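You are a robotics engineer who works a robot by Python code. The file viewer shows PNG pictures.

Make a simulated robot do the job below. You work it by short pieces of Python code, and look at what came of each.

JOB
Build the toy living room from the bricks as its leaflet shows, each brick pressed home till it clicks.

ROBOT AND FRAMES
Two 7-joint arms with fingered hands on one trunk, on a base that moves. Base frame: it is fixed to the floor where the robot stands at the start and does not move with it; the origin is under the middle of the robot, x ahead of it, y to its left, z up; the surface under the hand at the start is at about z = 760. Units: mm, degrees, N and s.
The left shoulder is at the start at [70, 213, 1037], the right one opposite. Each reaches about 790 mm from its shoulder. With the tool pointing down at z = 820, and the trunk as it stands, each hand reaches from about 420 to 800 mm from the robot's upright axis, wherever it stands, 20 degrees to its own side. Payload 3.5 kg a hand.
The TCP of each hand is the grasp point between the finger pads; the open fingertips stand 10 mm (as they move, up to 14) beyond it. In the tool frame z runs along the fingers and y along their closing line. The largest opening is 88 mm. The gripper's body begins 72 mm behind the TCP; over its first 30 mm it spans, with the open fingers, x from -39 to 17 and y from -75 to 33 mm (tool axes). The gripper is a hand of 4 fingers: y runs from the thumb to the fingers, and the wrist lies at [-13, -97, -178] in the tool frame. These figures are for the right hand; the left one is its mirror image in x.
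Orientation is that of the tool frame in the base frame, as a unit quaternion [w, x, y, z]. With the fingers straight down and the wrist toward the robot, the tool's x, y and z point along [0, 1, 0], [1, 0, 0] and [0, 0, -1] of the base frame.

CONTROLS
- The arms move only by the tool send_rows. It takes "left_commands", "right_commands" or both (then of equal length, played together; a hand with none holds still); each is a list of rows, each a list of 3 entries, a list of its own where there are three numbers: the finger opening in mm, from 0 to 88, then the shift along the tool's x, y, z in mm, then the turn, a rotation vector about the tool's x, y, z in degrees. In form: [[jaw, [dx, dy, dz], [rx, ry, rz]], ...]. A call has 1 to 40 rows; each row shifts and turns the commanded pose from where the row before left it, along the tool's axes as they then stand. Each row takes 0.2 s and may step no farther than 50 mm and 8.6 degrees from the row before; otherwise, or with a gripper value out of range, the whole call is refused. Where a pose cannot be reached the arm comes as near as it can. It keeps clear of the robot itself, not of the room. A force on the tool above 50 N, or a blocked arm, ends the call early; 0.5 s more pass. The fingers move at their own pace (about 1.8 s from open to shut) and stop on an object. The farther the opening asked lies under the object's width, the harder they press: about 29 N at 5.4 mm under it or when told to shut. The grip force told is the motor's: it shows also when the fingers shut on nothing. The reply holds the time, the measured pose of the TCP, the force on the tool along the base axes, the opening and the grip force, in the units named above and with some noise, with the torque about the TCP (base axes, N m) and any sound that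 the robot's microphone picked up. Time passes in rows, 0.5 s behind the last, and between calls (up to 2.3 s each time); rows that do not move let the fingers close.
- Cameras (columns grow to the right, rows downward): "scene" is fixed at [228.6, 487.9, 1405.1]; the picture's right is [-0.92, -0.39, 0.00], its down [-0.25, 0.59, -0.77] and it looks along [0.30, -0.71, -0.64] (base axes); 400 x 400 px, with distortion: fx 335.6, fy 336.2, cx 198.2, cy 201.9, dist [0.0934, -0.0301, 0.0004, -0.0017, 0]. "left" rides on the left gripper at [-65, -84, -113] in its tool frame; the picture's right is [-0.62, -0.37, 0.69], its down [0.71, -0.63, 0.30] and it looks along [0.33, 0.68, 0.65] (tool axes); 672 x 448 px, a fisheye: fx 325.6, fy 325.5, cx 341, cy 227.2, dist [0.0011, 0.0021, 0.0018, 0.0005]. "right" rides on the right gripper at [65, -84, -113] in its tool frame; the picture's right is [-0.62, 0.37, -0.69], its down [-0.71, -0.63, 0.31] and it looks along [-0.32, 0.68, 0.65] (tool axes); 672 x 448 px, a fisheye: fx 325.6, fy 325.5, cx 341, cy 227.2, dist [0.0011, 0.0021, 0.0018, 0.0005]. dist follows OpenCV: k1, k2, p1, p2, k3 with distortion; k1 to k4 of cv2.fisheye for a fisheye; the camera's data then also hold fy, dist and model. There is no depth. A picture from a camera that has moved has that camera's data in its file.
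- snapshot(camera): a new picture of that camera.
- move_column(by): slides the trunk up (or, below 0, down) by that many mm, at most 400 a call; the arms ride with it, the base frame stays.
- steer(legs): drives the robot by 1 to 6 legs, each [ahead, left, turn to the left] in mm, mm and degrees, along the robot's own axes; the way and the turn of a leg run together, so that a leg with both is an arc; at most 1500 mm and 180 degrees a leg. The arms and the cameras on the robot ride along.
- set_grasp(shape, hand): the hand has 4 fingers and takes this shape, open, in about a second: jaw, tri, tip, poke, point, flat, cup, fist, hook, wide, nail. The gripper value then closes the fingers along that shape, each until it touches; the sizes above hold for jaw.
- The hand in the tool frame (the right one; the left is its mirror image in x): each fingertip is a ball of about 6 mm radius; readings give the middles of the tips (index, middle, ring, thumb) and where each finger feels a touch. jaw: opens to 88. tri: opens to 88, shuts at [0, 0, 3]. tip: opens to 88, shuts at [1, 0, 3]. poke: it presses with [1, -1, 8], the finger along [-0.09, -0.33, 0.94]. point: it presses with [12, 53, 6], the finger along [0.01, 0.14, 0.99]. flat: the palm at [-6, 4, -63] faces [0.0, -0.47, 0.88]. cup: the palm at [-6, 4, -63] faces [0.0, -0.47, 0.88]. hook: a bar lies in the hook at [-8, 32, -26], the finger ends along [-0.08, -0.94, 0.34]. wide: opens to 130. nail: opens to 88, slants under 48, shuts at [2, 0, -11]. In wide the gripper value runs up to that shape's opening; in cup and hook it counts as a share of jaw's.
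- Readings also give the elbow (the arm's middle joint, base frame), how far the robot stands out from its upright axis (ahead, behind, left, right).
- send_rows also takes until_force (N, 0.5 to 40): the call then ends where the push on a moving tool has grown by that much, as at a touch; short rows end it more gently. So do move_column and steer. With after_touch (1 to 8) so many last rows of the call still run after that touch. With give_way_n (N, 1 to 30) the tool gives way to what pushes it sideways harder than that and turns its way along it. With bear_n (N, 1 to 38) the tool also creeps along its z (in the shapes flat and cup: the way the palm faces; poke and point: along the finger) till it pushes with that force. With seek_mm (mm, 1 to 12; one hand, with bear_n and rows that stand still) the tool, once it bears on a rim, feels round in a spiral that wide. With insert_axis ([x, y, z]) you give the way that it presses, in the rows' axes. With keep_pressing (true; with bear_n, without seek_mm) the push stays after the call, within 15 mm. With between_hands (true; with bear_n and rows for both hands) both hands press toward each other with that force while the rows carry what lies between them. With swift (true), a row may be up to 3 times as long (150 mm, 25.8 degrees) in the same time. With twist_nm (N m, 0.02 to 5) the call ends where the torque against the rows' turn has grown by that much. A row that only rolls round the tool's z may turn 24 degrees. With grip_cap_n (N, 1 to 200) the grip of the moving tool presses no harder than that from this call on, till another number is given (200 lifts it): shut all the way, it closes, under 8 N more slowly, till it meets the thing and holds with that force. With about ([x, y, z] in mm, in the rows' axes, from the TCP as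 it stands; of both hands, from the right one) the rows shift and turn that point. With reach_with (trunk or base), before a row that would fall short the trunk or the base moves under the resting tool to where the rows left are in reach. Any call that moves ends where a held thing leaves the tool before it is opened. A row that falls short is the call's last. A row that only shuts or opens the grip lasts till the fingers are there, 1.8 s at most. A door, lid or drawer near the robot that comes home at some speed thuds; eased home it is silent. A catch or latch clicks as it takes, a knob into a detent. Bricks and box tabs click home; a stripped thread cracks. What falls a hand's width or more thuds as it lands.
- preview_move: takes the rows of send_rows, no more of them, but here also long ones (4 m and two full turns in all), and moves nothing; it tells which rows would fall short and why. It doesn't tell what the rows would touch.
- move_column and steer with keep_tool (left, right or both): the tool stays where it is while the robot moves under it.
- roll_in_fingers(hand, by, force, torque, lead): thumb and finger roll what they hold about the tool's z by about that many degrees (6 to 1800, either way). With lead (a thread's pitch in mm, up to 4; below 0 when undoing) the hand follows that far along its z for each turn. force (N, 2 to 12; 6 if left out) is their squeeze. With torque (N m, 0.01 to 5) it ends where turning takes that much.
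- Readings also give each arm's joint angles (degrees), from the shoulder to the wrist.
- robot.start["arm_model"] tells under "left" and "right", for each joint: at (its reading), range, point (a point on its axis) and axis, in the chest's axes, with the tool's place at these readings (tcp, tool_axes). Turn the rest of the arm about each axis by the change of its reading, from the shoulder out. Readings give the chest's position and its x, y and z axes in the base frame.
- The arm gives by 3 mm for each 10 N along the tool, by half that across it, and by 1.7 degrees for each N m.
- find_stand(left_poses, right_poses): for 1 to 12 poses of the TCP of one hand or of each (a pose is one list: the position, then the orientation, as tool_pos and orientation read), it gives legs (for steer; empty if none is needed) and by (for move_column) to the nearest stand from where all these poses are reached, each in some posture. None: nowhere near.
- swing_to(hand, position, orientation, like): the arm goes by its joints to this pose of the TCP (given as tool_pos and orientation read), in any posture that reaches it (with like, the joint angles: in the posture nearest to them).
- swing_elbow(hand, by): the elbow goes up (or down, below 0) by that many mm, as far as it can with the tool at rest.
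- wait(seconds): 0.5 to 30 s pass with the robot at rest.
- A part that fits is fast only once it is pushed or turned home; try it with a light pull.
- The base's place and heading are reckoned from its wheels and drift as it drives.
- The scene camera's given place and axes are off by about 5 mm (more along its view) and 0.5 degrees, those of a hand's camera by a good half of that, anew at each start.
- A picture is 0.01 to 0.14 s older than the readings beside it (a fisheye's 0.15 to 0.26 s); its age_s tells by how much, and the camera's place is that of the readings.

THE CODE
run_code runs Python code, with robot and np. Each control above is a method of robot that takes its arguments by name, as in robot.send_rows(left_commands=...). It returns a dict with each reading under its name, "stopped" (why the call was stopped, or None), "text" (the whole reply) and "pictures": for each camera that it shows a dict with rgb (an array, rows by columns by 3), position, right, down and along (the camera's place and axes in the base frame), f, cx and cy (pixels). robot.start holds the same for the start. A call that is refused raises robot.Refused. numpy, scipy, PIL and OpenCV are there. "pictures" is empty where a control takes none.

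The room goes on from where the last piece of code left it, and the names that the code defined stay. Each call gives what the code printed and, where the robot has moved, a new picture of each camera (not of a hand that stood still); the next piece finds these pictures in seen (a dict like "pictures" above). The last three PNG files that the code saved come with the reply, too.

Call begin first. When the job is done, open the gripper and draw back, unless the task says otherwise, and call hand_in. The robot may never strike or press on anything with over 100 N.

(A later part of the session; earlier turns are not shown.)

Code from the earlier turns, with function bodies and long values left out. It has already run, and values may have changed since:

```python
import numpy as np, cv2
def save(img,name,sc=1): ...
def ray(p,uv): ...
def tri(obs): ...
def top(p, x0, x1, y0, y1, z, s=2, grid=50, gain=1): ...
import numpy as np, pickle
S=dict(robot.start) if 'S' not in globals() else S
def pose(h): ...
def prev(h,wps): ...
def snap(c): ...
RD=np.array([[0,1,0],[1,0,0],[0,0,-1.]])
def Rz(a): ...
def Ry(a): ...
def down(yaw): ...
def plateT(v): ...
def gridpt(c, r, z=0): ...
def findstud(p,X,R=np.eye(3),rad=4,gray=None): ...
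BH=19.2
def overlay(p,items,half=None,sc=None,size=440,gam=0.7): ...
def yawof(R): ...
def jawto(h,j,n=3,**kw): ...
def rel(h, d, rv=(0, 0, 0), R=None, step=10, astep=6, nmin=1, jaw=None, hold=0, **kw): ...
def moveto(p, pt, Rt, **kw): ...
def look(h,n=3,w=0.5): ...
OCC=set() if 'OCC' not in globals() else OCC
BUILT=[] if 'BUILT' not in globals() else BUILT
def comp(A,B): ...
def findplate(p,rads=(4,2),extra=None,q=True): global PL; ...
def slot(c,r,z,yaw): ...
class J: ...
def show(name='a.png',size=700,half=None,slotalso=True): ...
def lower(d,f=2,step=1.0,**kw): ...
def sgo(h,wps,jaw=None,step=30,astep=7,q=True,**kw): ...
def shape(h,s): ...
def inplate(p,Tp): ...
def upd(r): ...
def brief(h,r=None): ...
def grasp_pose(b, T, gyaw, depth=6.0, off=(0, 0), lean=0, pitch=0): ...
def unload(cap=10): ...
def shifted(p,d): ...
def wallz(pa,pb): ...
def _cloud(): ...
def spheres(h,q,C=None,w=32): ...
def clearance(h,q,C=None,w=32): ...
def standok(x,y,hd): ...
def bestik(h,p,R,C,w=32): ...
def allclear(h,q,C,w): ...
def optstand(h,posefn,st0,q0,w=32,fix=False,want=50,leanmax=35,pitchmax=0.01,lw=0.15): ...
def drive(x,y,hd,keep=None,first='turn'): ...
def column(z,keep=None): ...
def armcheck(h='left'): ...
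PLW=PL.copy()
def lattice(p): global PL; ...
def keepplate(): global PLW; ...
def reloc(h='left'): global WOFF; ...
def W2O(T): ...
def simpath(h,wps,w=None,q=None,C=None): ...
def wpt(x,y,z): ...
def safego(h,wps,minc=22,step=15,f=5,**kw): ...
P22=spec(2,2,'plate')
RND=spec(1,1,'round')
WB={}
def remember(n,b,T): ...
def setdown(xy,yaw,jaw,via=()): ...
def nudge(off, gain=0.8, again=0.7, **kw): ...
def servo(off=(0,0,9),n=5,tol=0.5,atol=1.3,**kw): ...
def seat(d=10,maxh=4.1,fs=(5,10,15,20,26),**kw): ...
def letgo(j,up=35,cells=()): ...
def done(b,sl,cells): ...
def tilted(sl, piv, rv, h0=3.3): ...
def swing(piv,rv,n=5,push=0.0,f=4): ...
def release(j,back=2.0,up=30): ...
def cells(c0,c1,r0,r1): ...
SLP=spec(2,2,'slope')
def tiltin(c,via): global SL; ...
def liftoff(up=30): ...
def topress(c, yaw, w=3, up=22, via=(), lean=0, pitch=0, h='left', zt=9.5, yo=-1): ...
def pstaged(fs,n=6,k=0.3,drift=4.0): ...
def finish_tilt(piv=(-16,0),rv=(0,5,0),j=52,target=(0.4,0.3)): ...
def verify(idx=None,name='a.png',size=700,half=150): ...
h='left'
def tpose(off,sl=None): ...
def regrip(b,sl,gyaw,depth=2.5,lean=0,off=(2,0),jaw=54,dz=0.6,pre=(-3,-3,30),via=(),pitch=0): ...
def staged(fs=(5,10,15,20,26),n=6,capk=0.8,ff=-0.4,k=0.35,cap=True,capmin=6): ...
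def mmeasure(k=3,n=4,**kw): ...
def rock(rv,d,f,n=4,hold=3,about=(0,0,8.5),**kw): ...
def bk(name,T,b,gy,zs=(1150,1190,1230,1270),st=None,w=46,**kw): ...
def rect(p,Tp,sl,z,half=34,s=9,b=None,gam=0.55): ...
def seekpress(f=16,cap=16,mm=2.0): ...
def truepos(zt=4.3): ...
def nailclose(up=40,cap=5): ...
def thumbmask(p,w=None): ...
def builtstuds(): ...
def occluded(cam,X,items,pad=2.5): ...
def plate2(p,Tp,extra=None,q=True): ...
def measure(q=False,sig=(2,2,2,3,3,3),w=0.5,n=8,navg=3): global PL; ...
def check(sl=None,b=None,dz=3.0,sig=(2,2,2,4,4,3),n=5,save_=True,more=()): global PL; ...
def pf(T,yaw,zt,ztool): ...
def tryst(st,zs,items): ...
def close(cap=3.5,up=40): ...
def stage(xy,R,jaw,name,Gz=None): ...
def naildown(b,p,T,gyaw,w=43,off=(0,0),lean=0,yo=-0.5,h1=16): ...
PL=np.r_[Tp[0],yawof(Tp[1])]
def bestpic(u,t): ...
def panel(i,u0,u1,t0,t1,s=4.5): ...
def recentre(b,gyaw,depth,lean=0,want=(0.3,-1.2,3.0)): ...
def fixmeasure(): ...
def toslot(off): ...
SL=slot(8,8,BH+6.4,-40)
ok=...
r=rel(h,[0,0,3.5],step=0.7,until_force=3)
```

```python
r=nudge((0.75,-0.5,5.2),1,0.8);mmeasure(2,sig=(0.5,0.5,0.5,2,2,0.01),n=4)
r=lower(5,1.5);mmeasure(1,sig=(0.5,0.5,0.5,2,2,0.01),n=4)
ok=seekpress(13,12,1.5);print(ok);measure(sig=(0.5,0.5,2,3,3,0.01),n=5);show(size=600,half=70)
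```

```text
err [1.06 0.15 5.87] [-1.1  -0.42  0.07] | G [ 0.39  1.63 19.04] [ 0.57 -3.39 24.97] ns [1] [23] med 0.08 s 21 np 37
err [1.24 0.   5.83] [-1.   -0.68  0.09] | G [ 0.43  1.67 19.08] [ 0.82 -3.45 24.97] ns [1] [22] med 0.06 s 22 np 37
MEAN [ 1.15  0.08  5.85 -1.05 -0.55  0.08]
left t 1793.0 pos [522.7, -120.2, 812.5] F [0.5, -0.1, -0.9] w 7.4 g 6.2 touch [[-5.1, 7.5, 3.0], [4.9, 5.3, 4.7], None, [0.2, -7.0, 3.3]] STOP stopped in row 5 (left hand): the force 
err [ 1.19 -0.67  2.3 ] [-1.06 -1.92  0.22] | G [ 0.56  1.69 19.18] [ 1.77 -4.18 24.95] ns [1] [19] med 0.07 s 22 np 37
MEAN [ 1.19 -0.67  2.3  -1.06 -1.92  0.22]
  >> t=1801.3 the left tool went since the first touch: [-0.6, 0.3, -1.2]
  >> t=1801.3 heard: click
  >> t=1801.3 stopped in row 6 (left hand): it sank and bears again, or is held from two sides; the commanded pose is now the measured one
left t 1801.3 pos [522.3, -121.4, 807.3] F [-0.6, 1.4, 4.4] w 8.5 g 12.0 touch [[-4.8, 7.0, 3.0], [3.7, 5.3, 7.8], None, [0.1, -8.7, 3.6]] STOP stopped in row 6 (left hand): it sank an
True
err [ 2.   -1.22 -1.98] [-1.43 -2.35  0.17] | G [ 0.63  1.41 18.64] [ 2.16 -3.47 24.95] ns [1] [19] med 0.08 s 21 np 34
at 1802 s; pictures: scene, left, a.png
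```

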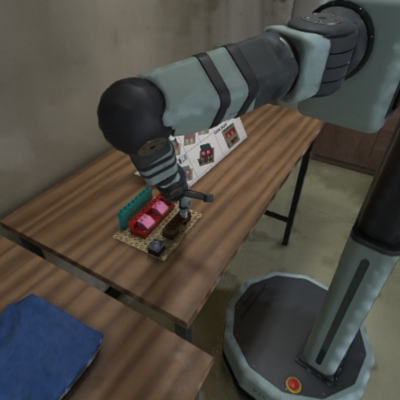

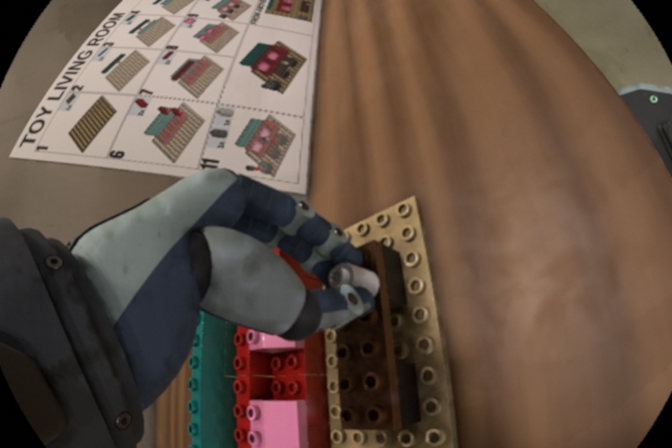

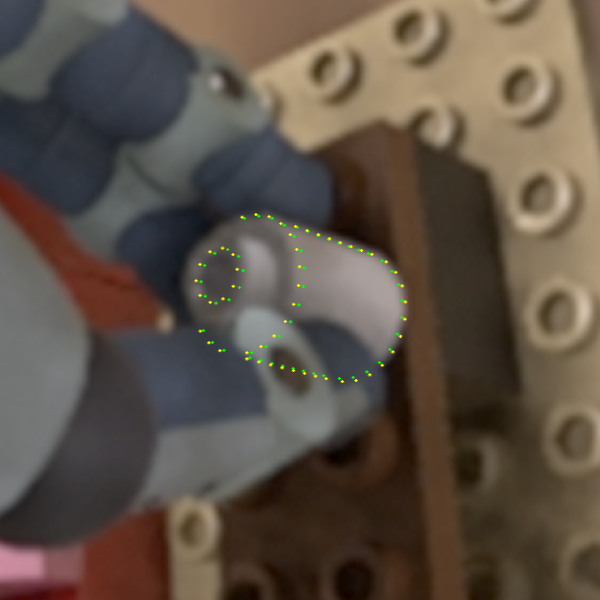

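```python
unload(5);r=jawto(h,22,2);brief(h,r);r=rel(h,[0,0,16],step=2,until_force=3);brief(h,r);r=rel(h,[15,10,45],step=10,until_force=3)
e=check(dz=0,sig=(1.5,1.5,0.5,4,4,0.01));done(RND,SL,[]);del WB['wr'];print(WB.keys(),len(BUILT));keepplate();print(PLW)
sgo(h,[(np.array([560,-60,890.]),down(-60)),(np.array([720,60,900.]),down(-60))])
s0=robot.start['pictures']['scene'];s1=snap('scene')
save(np.hstack([top(s0,440,900,-420,140,765,s=1.2,grid=50),top(s1,440,900,-420,140,765,s=1.2,grid=50)]),'b.png')
```

```text
left t 1803.8 pos [523.2, -120.5, 808.5] F [0.3, 0.7, 1.8] w 6.9 g 4.9 touch [[-5.9, 6.7, 3.2], [5.1, 5.9, 4.7], None, [-0.1, -6.1, 3.1]] 
left t 1805.3 pos [523.9, -120.6, 807.2] F [-0.5, 0.4, 0.2] w 23.1 g 0.0 touch None 
left t 1807.3 pos [522.5, -121.0, 823.0] F [0.6, 0.7, 0.1] w 23.4 g 0.0 touch None 
check [ 0.33 -0.4  -0.24] [-0.59 -0.36 -0.  ] [1] s 35 np 53 PL [581.18 -86.43 769.73  -5.83]
dict_keys(['r23a', 'r23b', 'r23c']) 21
[580.23 -83.9  769.73  -5.88]
at 1813 s; pictures: scene, left, a.png, b.png
```

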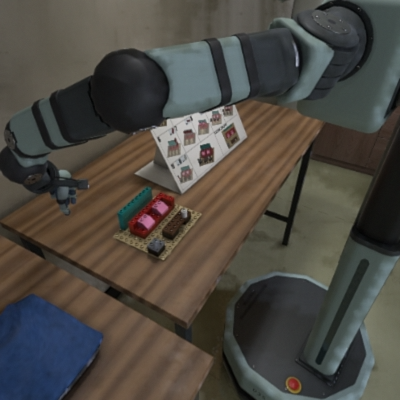

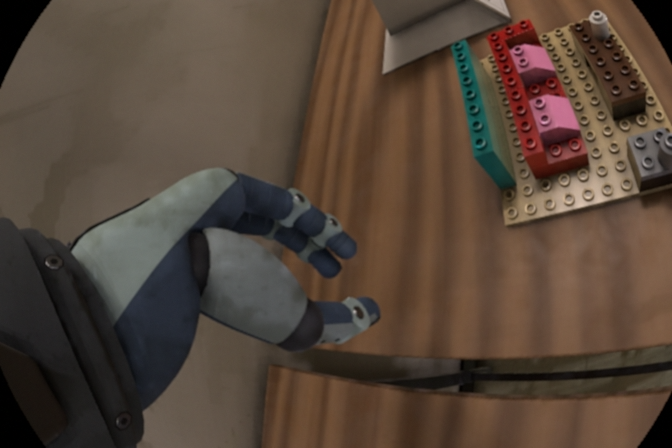

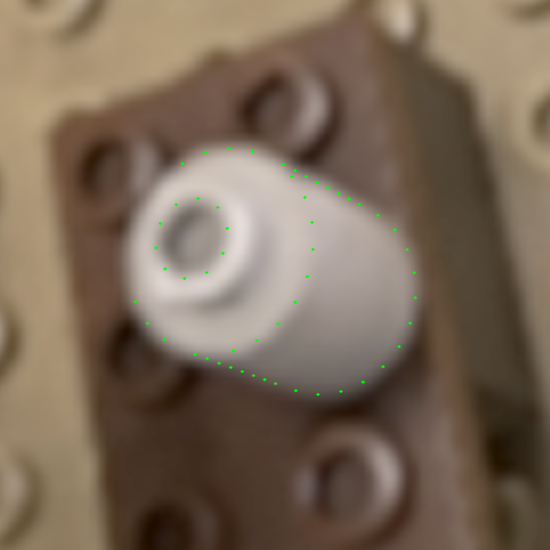

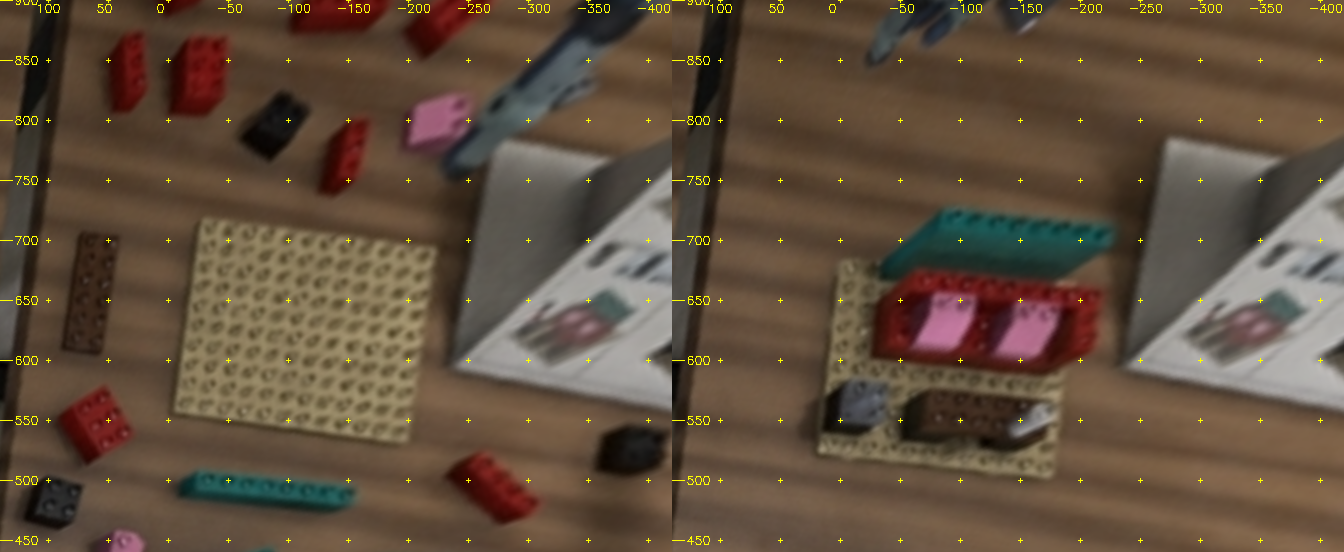

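```python
shape(h,'tip');jawto(h,44,4,grip_cap_n=4)
SLp=slot(3.5,3.5,BH,0);J.b=SLP;J.sl=SLp;SL=SLp
T=comp(plateT(PL),SLp);pt,R=grasp_pose(SLP,T,-90,depth=4.5,off=(3,-0.5))
wp=[(np.array([640,-20,890.]),R),(pt+[0,0,45],R)];simpath(h,wp+[(pt,R),(pt+[27,-19,0],R)],w=44);print(prev(h,wp+[(pt,R),(pt+[27,-19,0],R)]))
sgo(h,wp)
p=look(h);findplate(p,(5,3));lattice(p);Tp,n=findplate(p,(2,));Tp,n=plate2(p,Tp,q=False);PL=np.r_[Tp[0],yawof(Tp[1])]
T=comp(plateT(PL),SLp);pt,R=grasp_pose(SLP,T,-90,depth=4.5,off=(3,-0.5))
r=moveto(p,pt+[0,0,14],R,step=8,until_force=2.5);p=look(h);Tp,n=findplate(p,(3,2));Tp,n=plate2(p,Tp,q=False);PL=np.r_[Tp[0],yawof(Tp[1])]
T=comp(plateT(PL),SLp);pt,R=grasp_pose(SLP,T,-90,depth=4.5,off=(3,-0.5))
r=moveto(p,pt,R,step=3,until_force=2.5);brief(h,r);PL0=PL.copy()
```

```text
0 [113.0, 70.0, 33.0, 90.0, 33.0, -39.0, -143.0] e 0 leaf fing 187 wall wrist 295 low palm 171
1 [104.0, 70.0, 34.0, 98.0, 24.0, -29.0, -139.0] e 0 leaf fing 148 wall wrist 326 low palm 128
2 [93.0, 65.0, 36.0, 92.0, 15.0, -29.0, -138.0] e 0 leaf fing 140 wall wrist 326 low palm 83
3 [91.0, 60.0, 38.0, 87.0, 14.0, -31.0, -135.0] e 0 leaf palm 121 wall wrist 297 low palm 83
every row is in reach
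left fingertips at the last pose, as now bent (base frame): [[628.0, -103.0, 797.0], [638.0, -73.0, 841.0], [652.0, -71.0, 848.0], [633.0, -46.0, 799.0]]
plate2 71 [581.85 -87.53 770.06  -5.72   0.23   0.23] 0.174
plate2 66 [581.45 -87.32 769.74  -5.68   0.08   0.21] 0.129
left t 1821.9 pos [604.5, -58.8, 802.2] F [0.3, -0.4, -0.5] w 44.6 g 0.1 touch None
at 1822 s; pictures: scene, left
```

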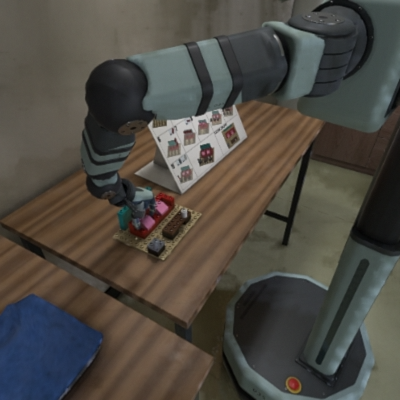

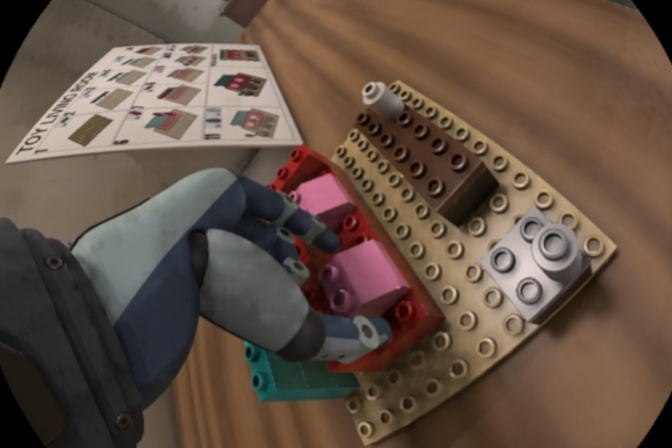

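```python
r=jawto(h,0,1,grip_cap_n=6);r=jawto(h,0,3);brief(h,r)
def slide(d):
    global PL
    r=rel(h,[d[0],d[1],-0.3],step=1.5,until_force=5);brief(h,r)
    PL[:2]+=pose(h)[0][:2]-slide.p0[:2];slide.p0=pose(h)[0]
    p=look(h);findplate(p,(5,3));Tp,n=findplate(p,(2,));Tp,n=plate2(p,Tp,q=False);PL=np.r_[Tp[0],yawof(Tp[1])];return r
slide.p0=pose(h)[0]
r=slide((14,-10))
```

```text
left t 1824.2 pos [604.4, -59.0, 802.0] F [0.2, 0.1, -1.3] w 28.7 g 5.9 touch [[0.4, 13.9, 3.1], None, None, [-0.3, -16.8, 1.7]] 
left t 1827.0 pos [618.2, -67.8, 801.7] F [-1.0, 0.2, 0.4] w 29.2 g 6.4 touch [[-0.2, 14.2, 2.7], None, None, [0.2, -18.6, 1.9]] 
plate2 61 [594.14 -95.72 769.34  -6.83   0.13   0.02] 0.143
at 1828 s; pictures: scene, left
```

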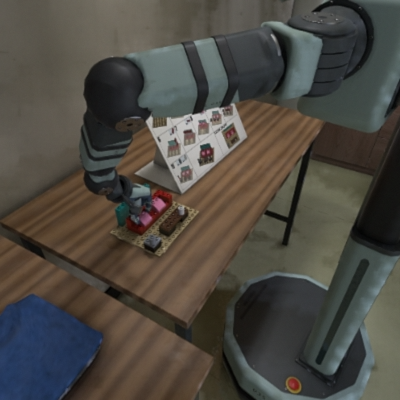

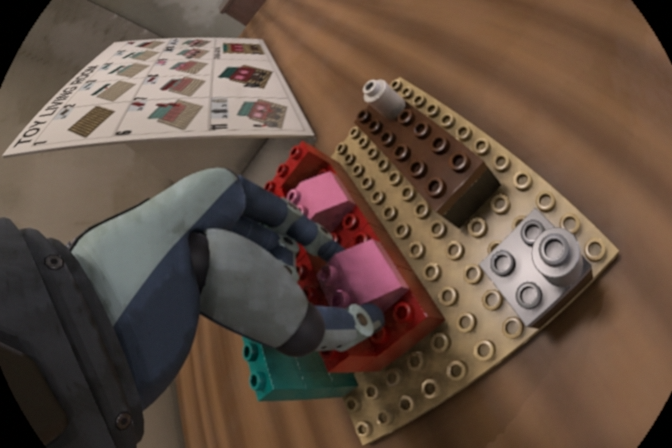

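```python
r=slide((16,-12))
r=jawto(h,42,3);brief(h,r);r=rel(h,[0,0,12],step=2,until_force=3);brief(h,r);r=rel(h,[0,0,65],step=10,until_force=3)
views=[]
def vw(pt,R):
    global PL
    sgo(h,[(np.array(pt,float),R)]);p=look(h,n=5,w=1);findplate(p,(6,4));lattice(p);Tp,n=findplate(p,(2,));Tp,n=plate2(p,Tp);Tp,n=plate2(p,Tp,q=False);PL=np.r_[Tp[0],yawof(Tp[1])];q=inplate(p,Tp);views.append(q);return q
q=vw((670,-70,895),down(-90));save(cv2.resize(q['rgb'],None,fx=1.6,fy=1.6,interpolation=cv2.INTER_CUBIC),'a.png')
q=vw((630,-20,890),down(-15));save(cv2.resize(q['rgb'],None,fx=1.6,fy=1.6,interpolation=cv2.INTER_CUBIC),'b.png');keepplate();print(PLW)
```

```text
left t 1830.7 pos [634.1, -80.0, 803.3] F [0.1, -0.5, 0.2] w 29.2 g 5.8 touch [[0.6, 13.7, 3.4], None, None, [0.5, -18.6, 1.9]] 
plate2 62 [ 610.08 -107.28  770.99   -7.12    0.16   -0.01] 0.125
left t 1833.0 pos [633.9, -80.0, 803.6] F [0.6, -0.4, 0.2] w 42.1 g 0.0 touch None 
left t 1834.6 pos [635.0, -80.2, 813.9] F [-0.4, -0.4, 0.5] w 42.1 g 0.0 touch None 
plate2 78 [ 610.05 -107.51  770.04   -7.05    0.31    0.29] 0.255
plate2 75 [ 611.   -108.23  770.82   -7.05    0.06    0.06] 0.169
[ 610.04 -105.72  770.82   -7.1 ]
at 1843 s; pictures: scene, left, a.png, b.png
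```

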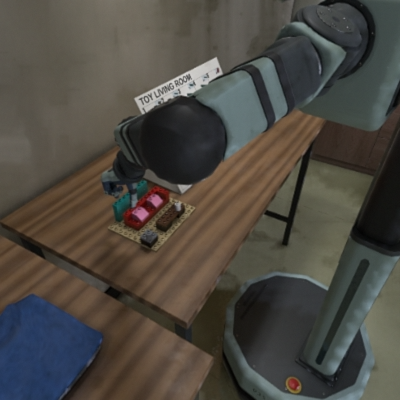

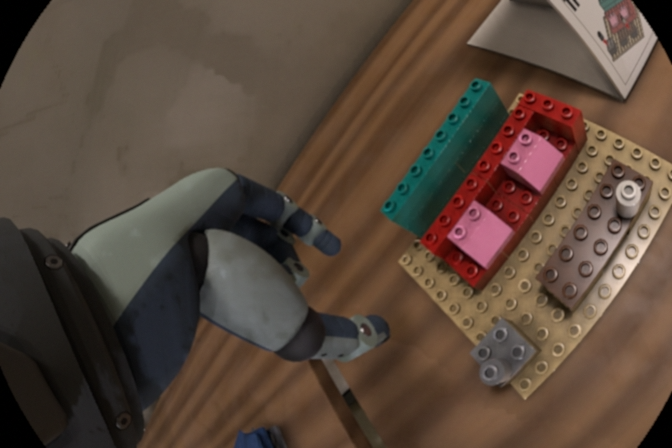

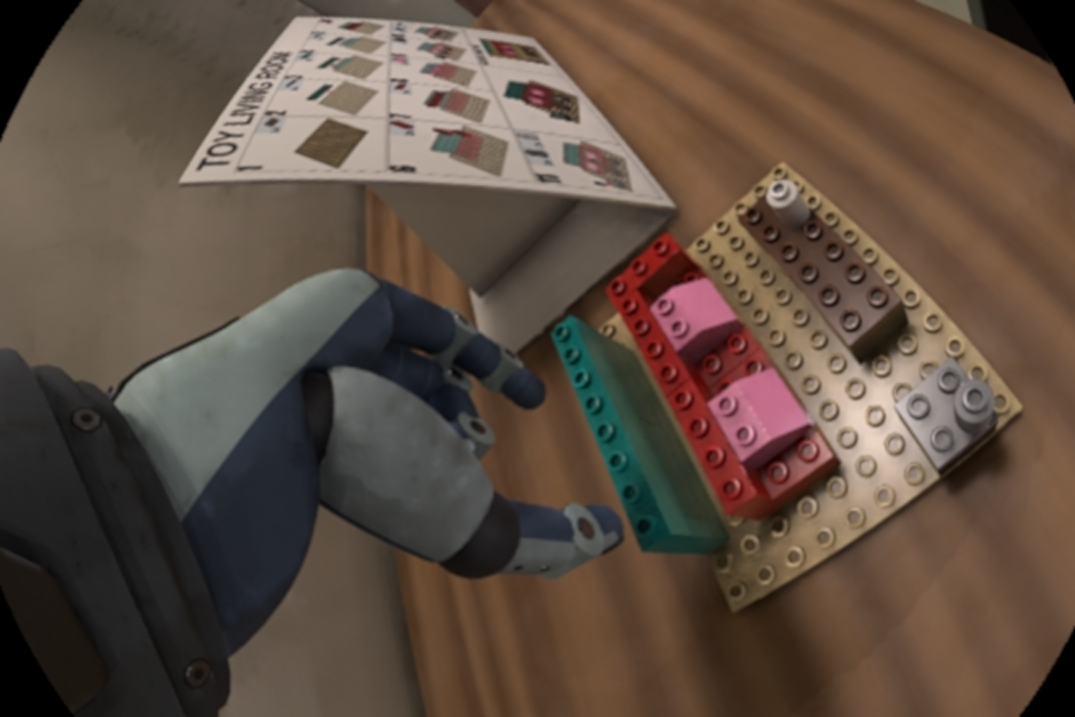

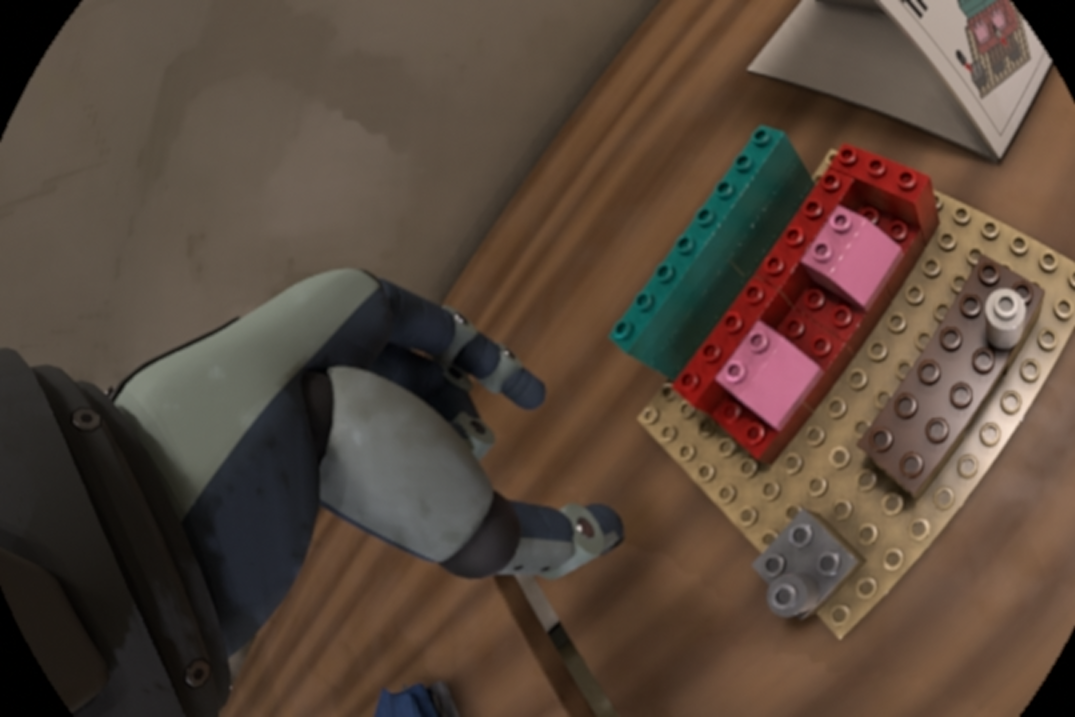

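```python
q=vw((560,-130,850),down(-45));save(cv2.resize(q['rgb'],None,fx=1.6,fy=1.6,interpolation=cv2.INTER_CUBIC),'a.png')
q=vw((580,-10,865),down(-20))
names=['teal1','teal2a','teal2b','teal3','red a','red b','red c','red d','arm lo','arm hi','back R','back L','pink R','pink L','black R','black M','black L','brown','grey pl','grey rnd','white rnd']
def tristud(X):
    obs=[]
    for q in views:
        if occluded(q['position'],X,BUILT,pad=1.5): continue
        v=q['position']-X
        if v[2]<0.5*np.linalg.norm(v): continue
        f=findstud(q,X,np.eye(3),3,q['rgb'].astype(np.float32).max(2))
        if f and f[1]>0.6 and not cv2.dilate(q['mask'],np.ones((9,9),np.uint8))[int(f[0][1]),int(f[0][0])]: obs.append((q,f[0]))
    if len(obs)<2: return None
    d=[ray(a,u) for a,u in obs]
    if min(a@b_ for a in d for b_ in d)>0.94: return None
    return tri(obs)[0]-X
res={}
for k,X in builtstuds():
    e=tristud(X)
    if e is not None: res.setdefault(k,[]).append(e)
for k in sorted(res): a=np.array(res[k]);print('%-10s n=%2d mean'%(names[k],len(a)),a.mean(0),'z range %.2f %.2f'%(a[:,2].min(),a[:,2].max()))
a=np.array([e for e in (tristud(gridpt(c,r)) for c in range(12) for r in range(10) if (c,r) not in OCC) if e is not None]);print('base',len(a),a.mean(0),a.std(0))
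```

```text
plate2 53 [ 610.48 -107.52  770.22   -7.23   -0.3    -0.02] 0.139
plate2 83 [ 611.03 -107.49  769.83   -7.13    0.09    0.02] 0.111
teal3      n= 8 mean [0.44 0.18 0.09] z range -0.11 0.27
red a      n= 1 mean [-0.03  0.07 -0.03] z range -0.03 -0.03
red b      n= 1 mean [ 0.09  0.03 -0.01] z range -0.01 -0.01
red c      n= 1 mean [-0.14  0.27  0.01] z range 0.01 0.01
red d      n= 1 mean [-0.19  0.47  0.43] z range 0.43 0.43
arm hi     n= 3 mean [-0.15  0.24  0.03] z range -0.13 0.18
back R     n= 4 mean [-0.18  0.   -0.03] z range -0.23 0.31
back L     n= 4 mean [ 0.05 -0.04 -0.14] z range -0.42 0.13
pink R     n= 2 mean [-0.09  0.05 -0.03] z range -0.08 0.03
pink L     n= 2 mean [-0.06  0.13  0.05] z range -0.05 0.16
brown      n=11 mean [ 0.13 -0.12  0.1 ] z range -0.17 0.58
grey pl    n= 2 mean [-0.39 -0.35  1.38] z range 1.11 1.65
grey rnd   n= 1 mean [-0.09 -0.01  0.03] z range 0.03 0.03
white rnd  n= 1 mean [-0.06  0.05 -0.43] z range -0.43 -0.43
base 46 [-0.05 -0.02  0.18] [0.26 0.25 0.71]
at 1848 s; pictures: scene, left, a.png
```

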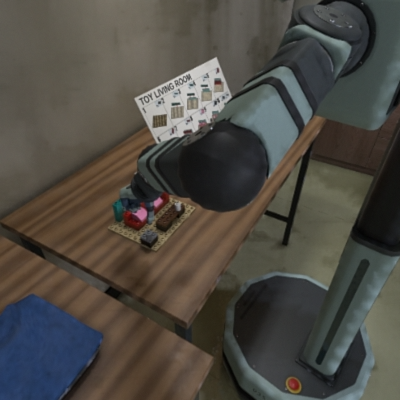

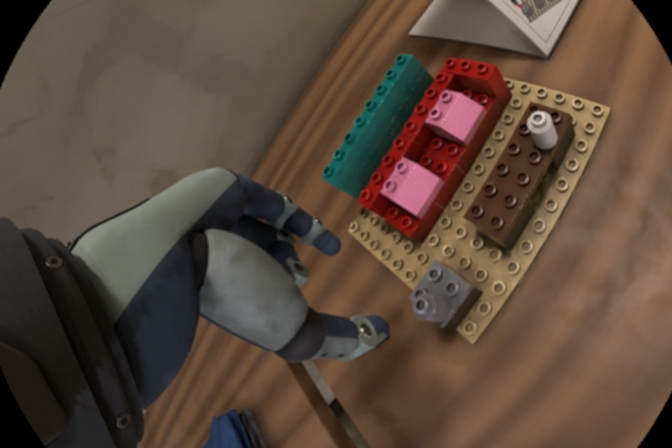

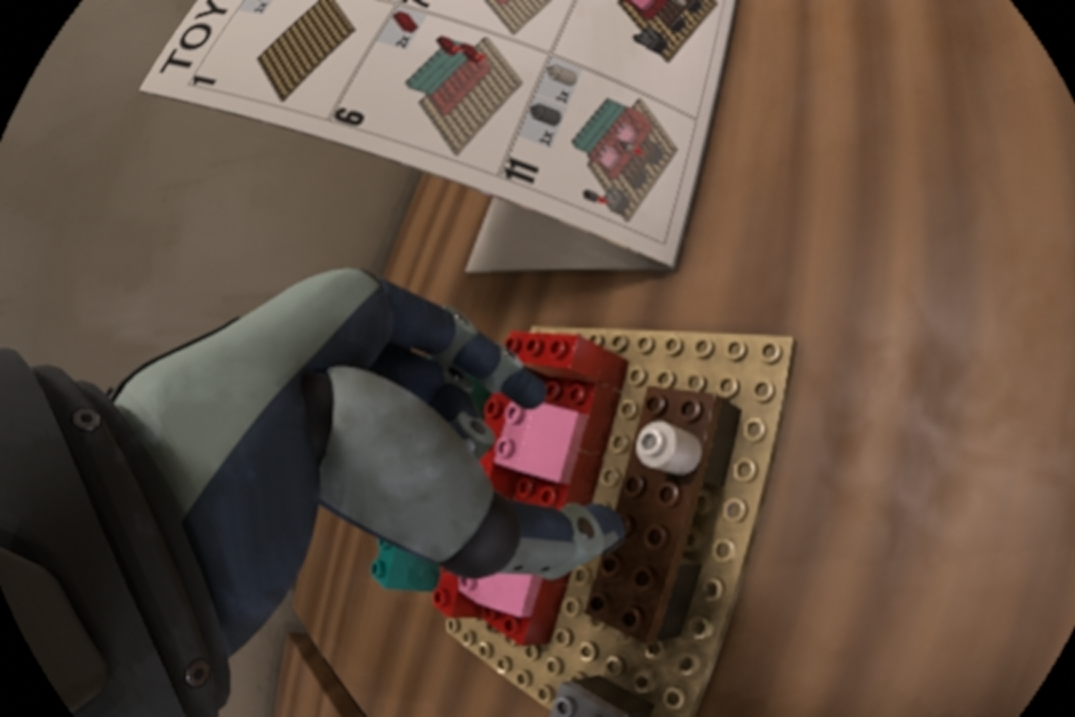

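```python
old=list(views);views.clear()
Xg=(plateT(PL)[0]+plateT(PL)[1]@gridpt(0.5,7.5,BH+6.4));print(Xg)
def campose(yaw,X,off):
    R=down(yaw);return X-R@np.array(off,float),R
ims=[]
for yaw,off in ((-15,(-12,-5,48)),(-70,(-12,-5,48)),(-125,(-12,-5,48))):
    pt,R=campose(yaw,Xg,off);print(pt,prev(h,[(pt+[0,0,8],R),(pt,R)])[:60])
    try:
        sgo(h,[(pt+[0,0,12],R)]);q=vw(pt,R);ims.append(overlay(q,[(P22,BUILT[18][1])],size=450,half=85))
    except RuntimeError as ex: print(ex)
save(np.hstack(ims),'a.png')
for k,X in builtstuds():
    if k in (18,19): print(names[k],X,tristud(X))
for c,r_ in ((2,6),(2,7),(2,8),(1,9),(0,9),(2,9),(3,8)): print('base',c,r_,tristud(gridpt(c,r_)))
```

```text
[573.04 -21.47 795.43]
[580.97 -11.17 843.43] every row is in reach
left fingertips at the last pose, as n
plate2 77 [ 610.41 -107.48  770.31   -7.07    0.12    0.04] 0.13
[586.02 -22.06 843.43] every row is in reach
left fingertips at the last pose, as n
plate2 48 [ 610.45 -108.11  769.59   -7.21    0.08    0.09] 0.11
[580.   -32.45 843.43] every row is in reach
left fingertips at the last pose, as n
plate2 49 [ 610.73 -106.49  770.46   -7.2     0.1     0.11] 0.136
grey pl [-40.32  72.57  25.6 ] [ 0.18 -0.01 -0.02]
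grey pl [-56.45  72.57  25.6 ] None
grey pl [-40.32  88.7   25.6 ] None
grey rnd [-56.45  88.7   44.8 ] [ 0.12  0.01 -0.27]
base 2 6 [ 0.02 -0.17 -0.03]
base 2 7 None
base 2 8 None
base 1 9 [-0.03 -0.05 -0.02]
base 0 9 [-0.11 -0.05  0.16]
base 2 9 [-0.04  0.09  0.27]
base 3 8 None
at 1858 s; pictures: scene, left, a.png
```

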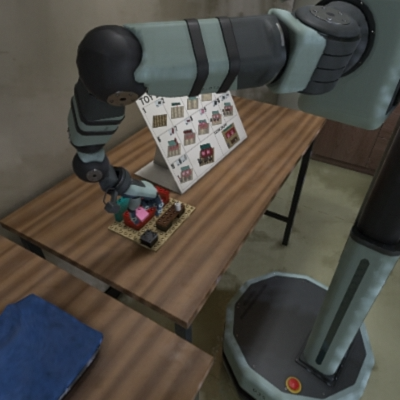

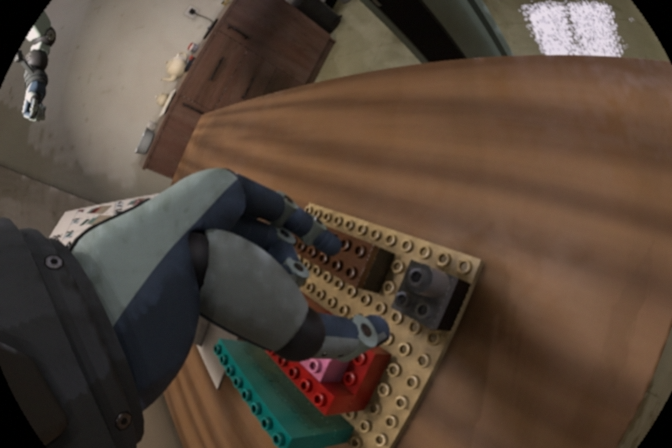

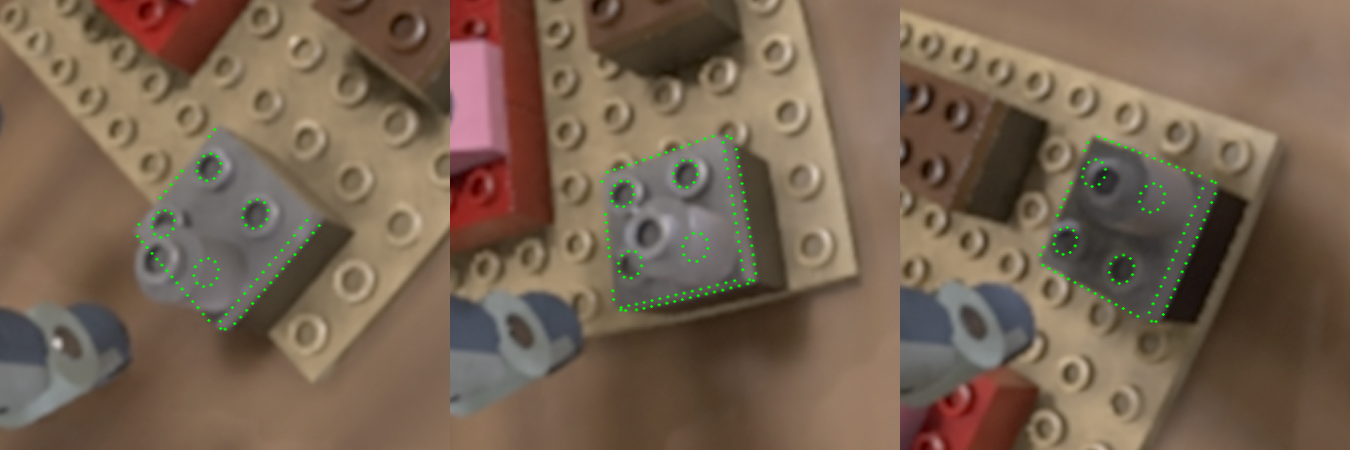

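```python
sgo(h,[(np.array([580,-20,920.]),down(-90)),(np.array([660,60,1000.]),down(-45))])
shape('left','jaw');jawto('left',88,3,grip_cap_n=200);shape('right','jaw');jawto('right',88,3)
r=upd(robot.steer(legs=[[-250,0,0]]));print(r['stopped'],S['robot x, y, heading']);brief('left');brief('right')
r=upd(robot.wait(seconds=3));s1=snap('scene')
save(np.hstack([top(s0,440,950,-460,140,765,s=1.1,grid=50),top(s1,440,950,-460,140,765,s=1.1,grid=50)]),'b.png')
save(np.hstack([cv2.resize(a['rgb'],None,fx=1.7,fy=1.7,interpolation=cv2.INTER_CUBIC) for a in (s0,s1)]),'a.png')
```

```text
None [-91.5, -210.3, -14.6]
left t 1867.2 pos [412.9, 126.3, 999.2] F [0.0, 0.4, -0.2] w 81.3 g 0.1 touch None 
right t 1867.2 pos [227.7, -684.8, 1179.5] F [0.1, 0.5, -0.5] w 86.7 g 0.1 touch None
at 1870 s; pictures: scene, right, left, b.png, a.png
```

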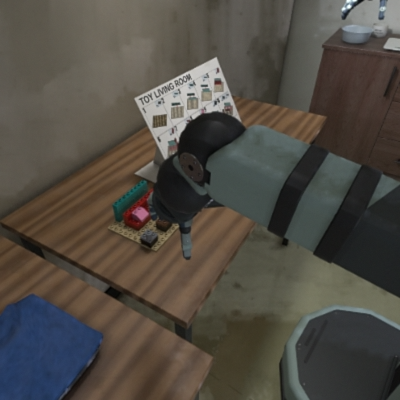

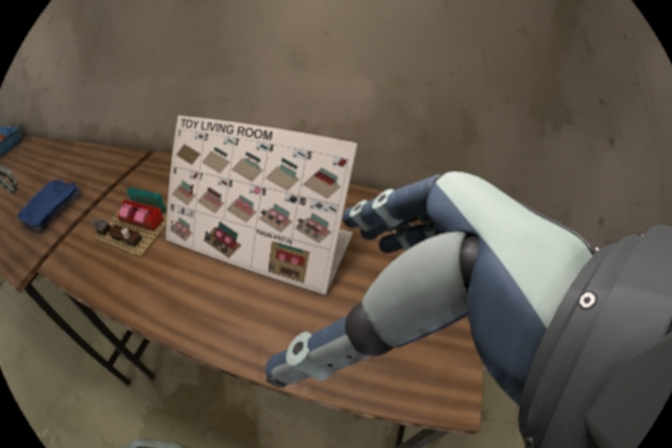

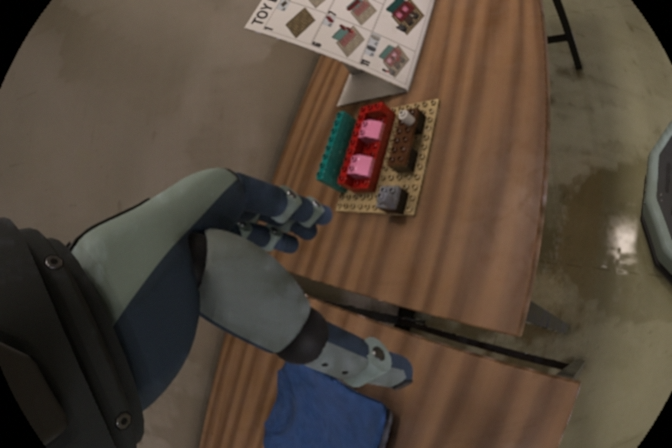

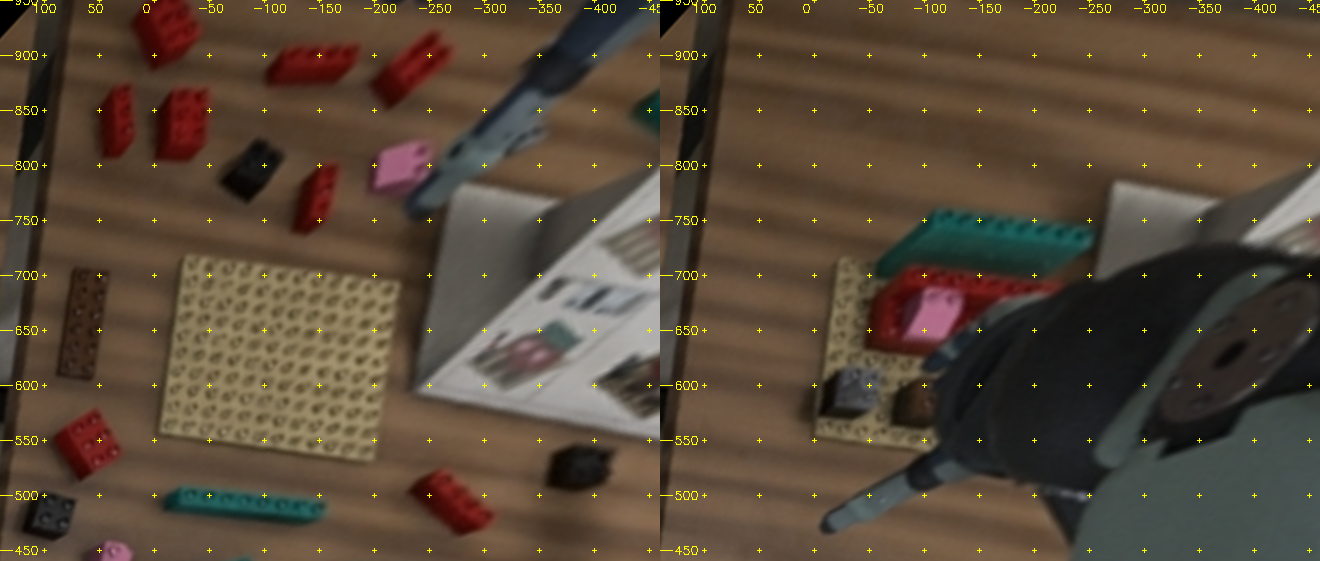

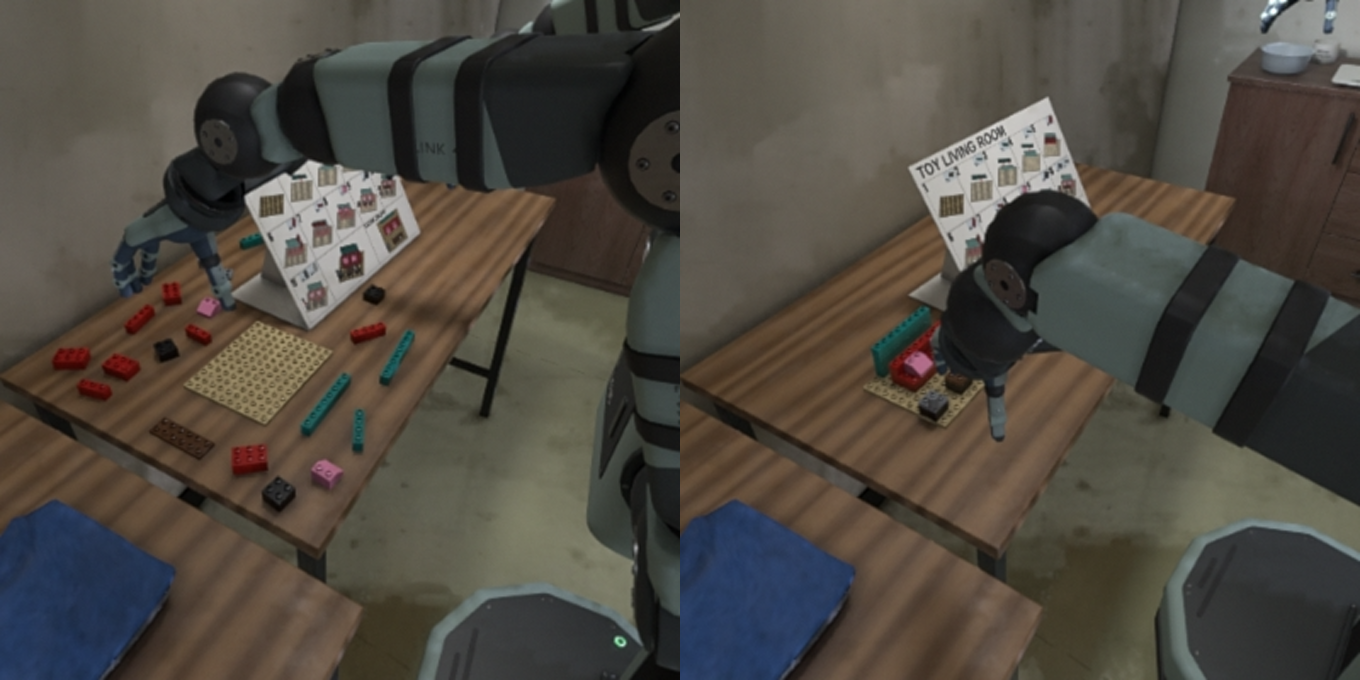

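Request:
hand_in()

```text
Handed in.
```

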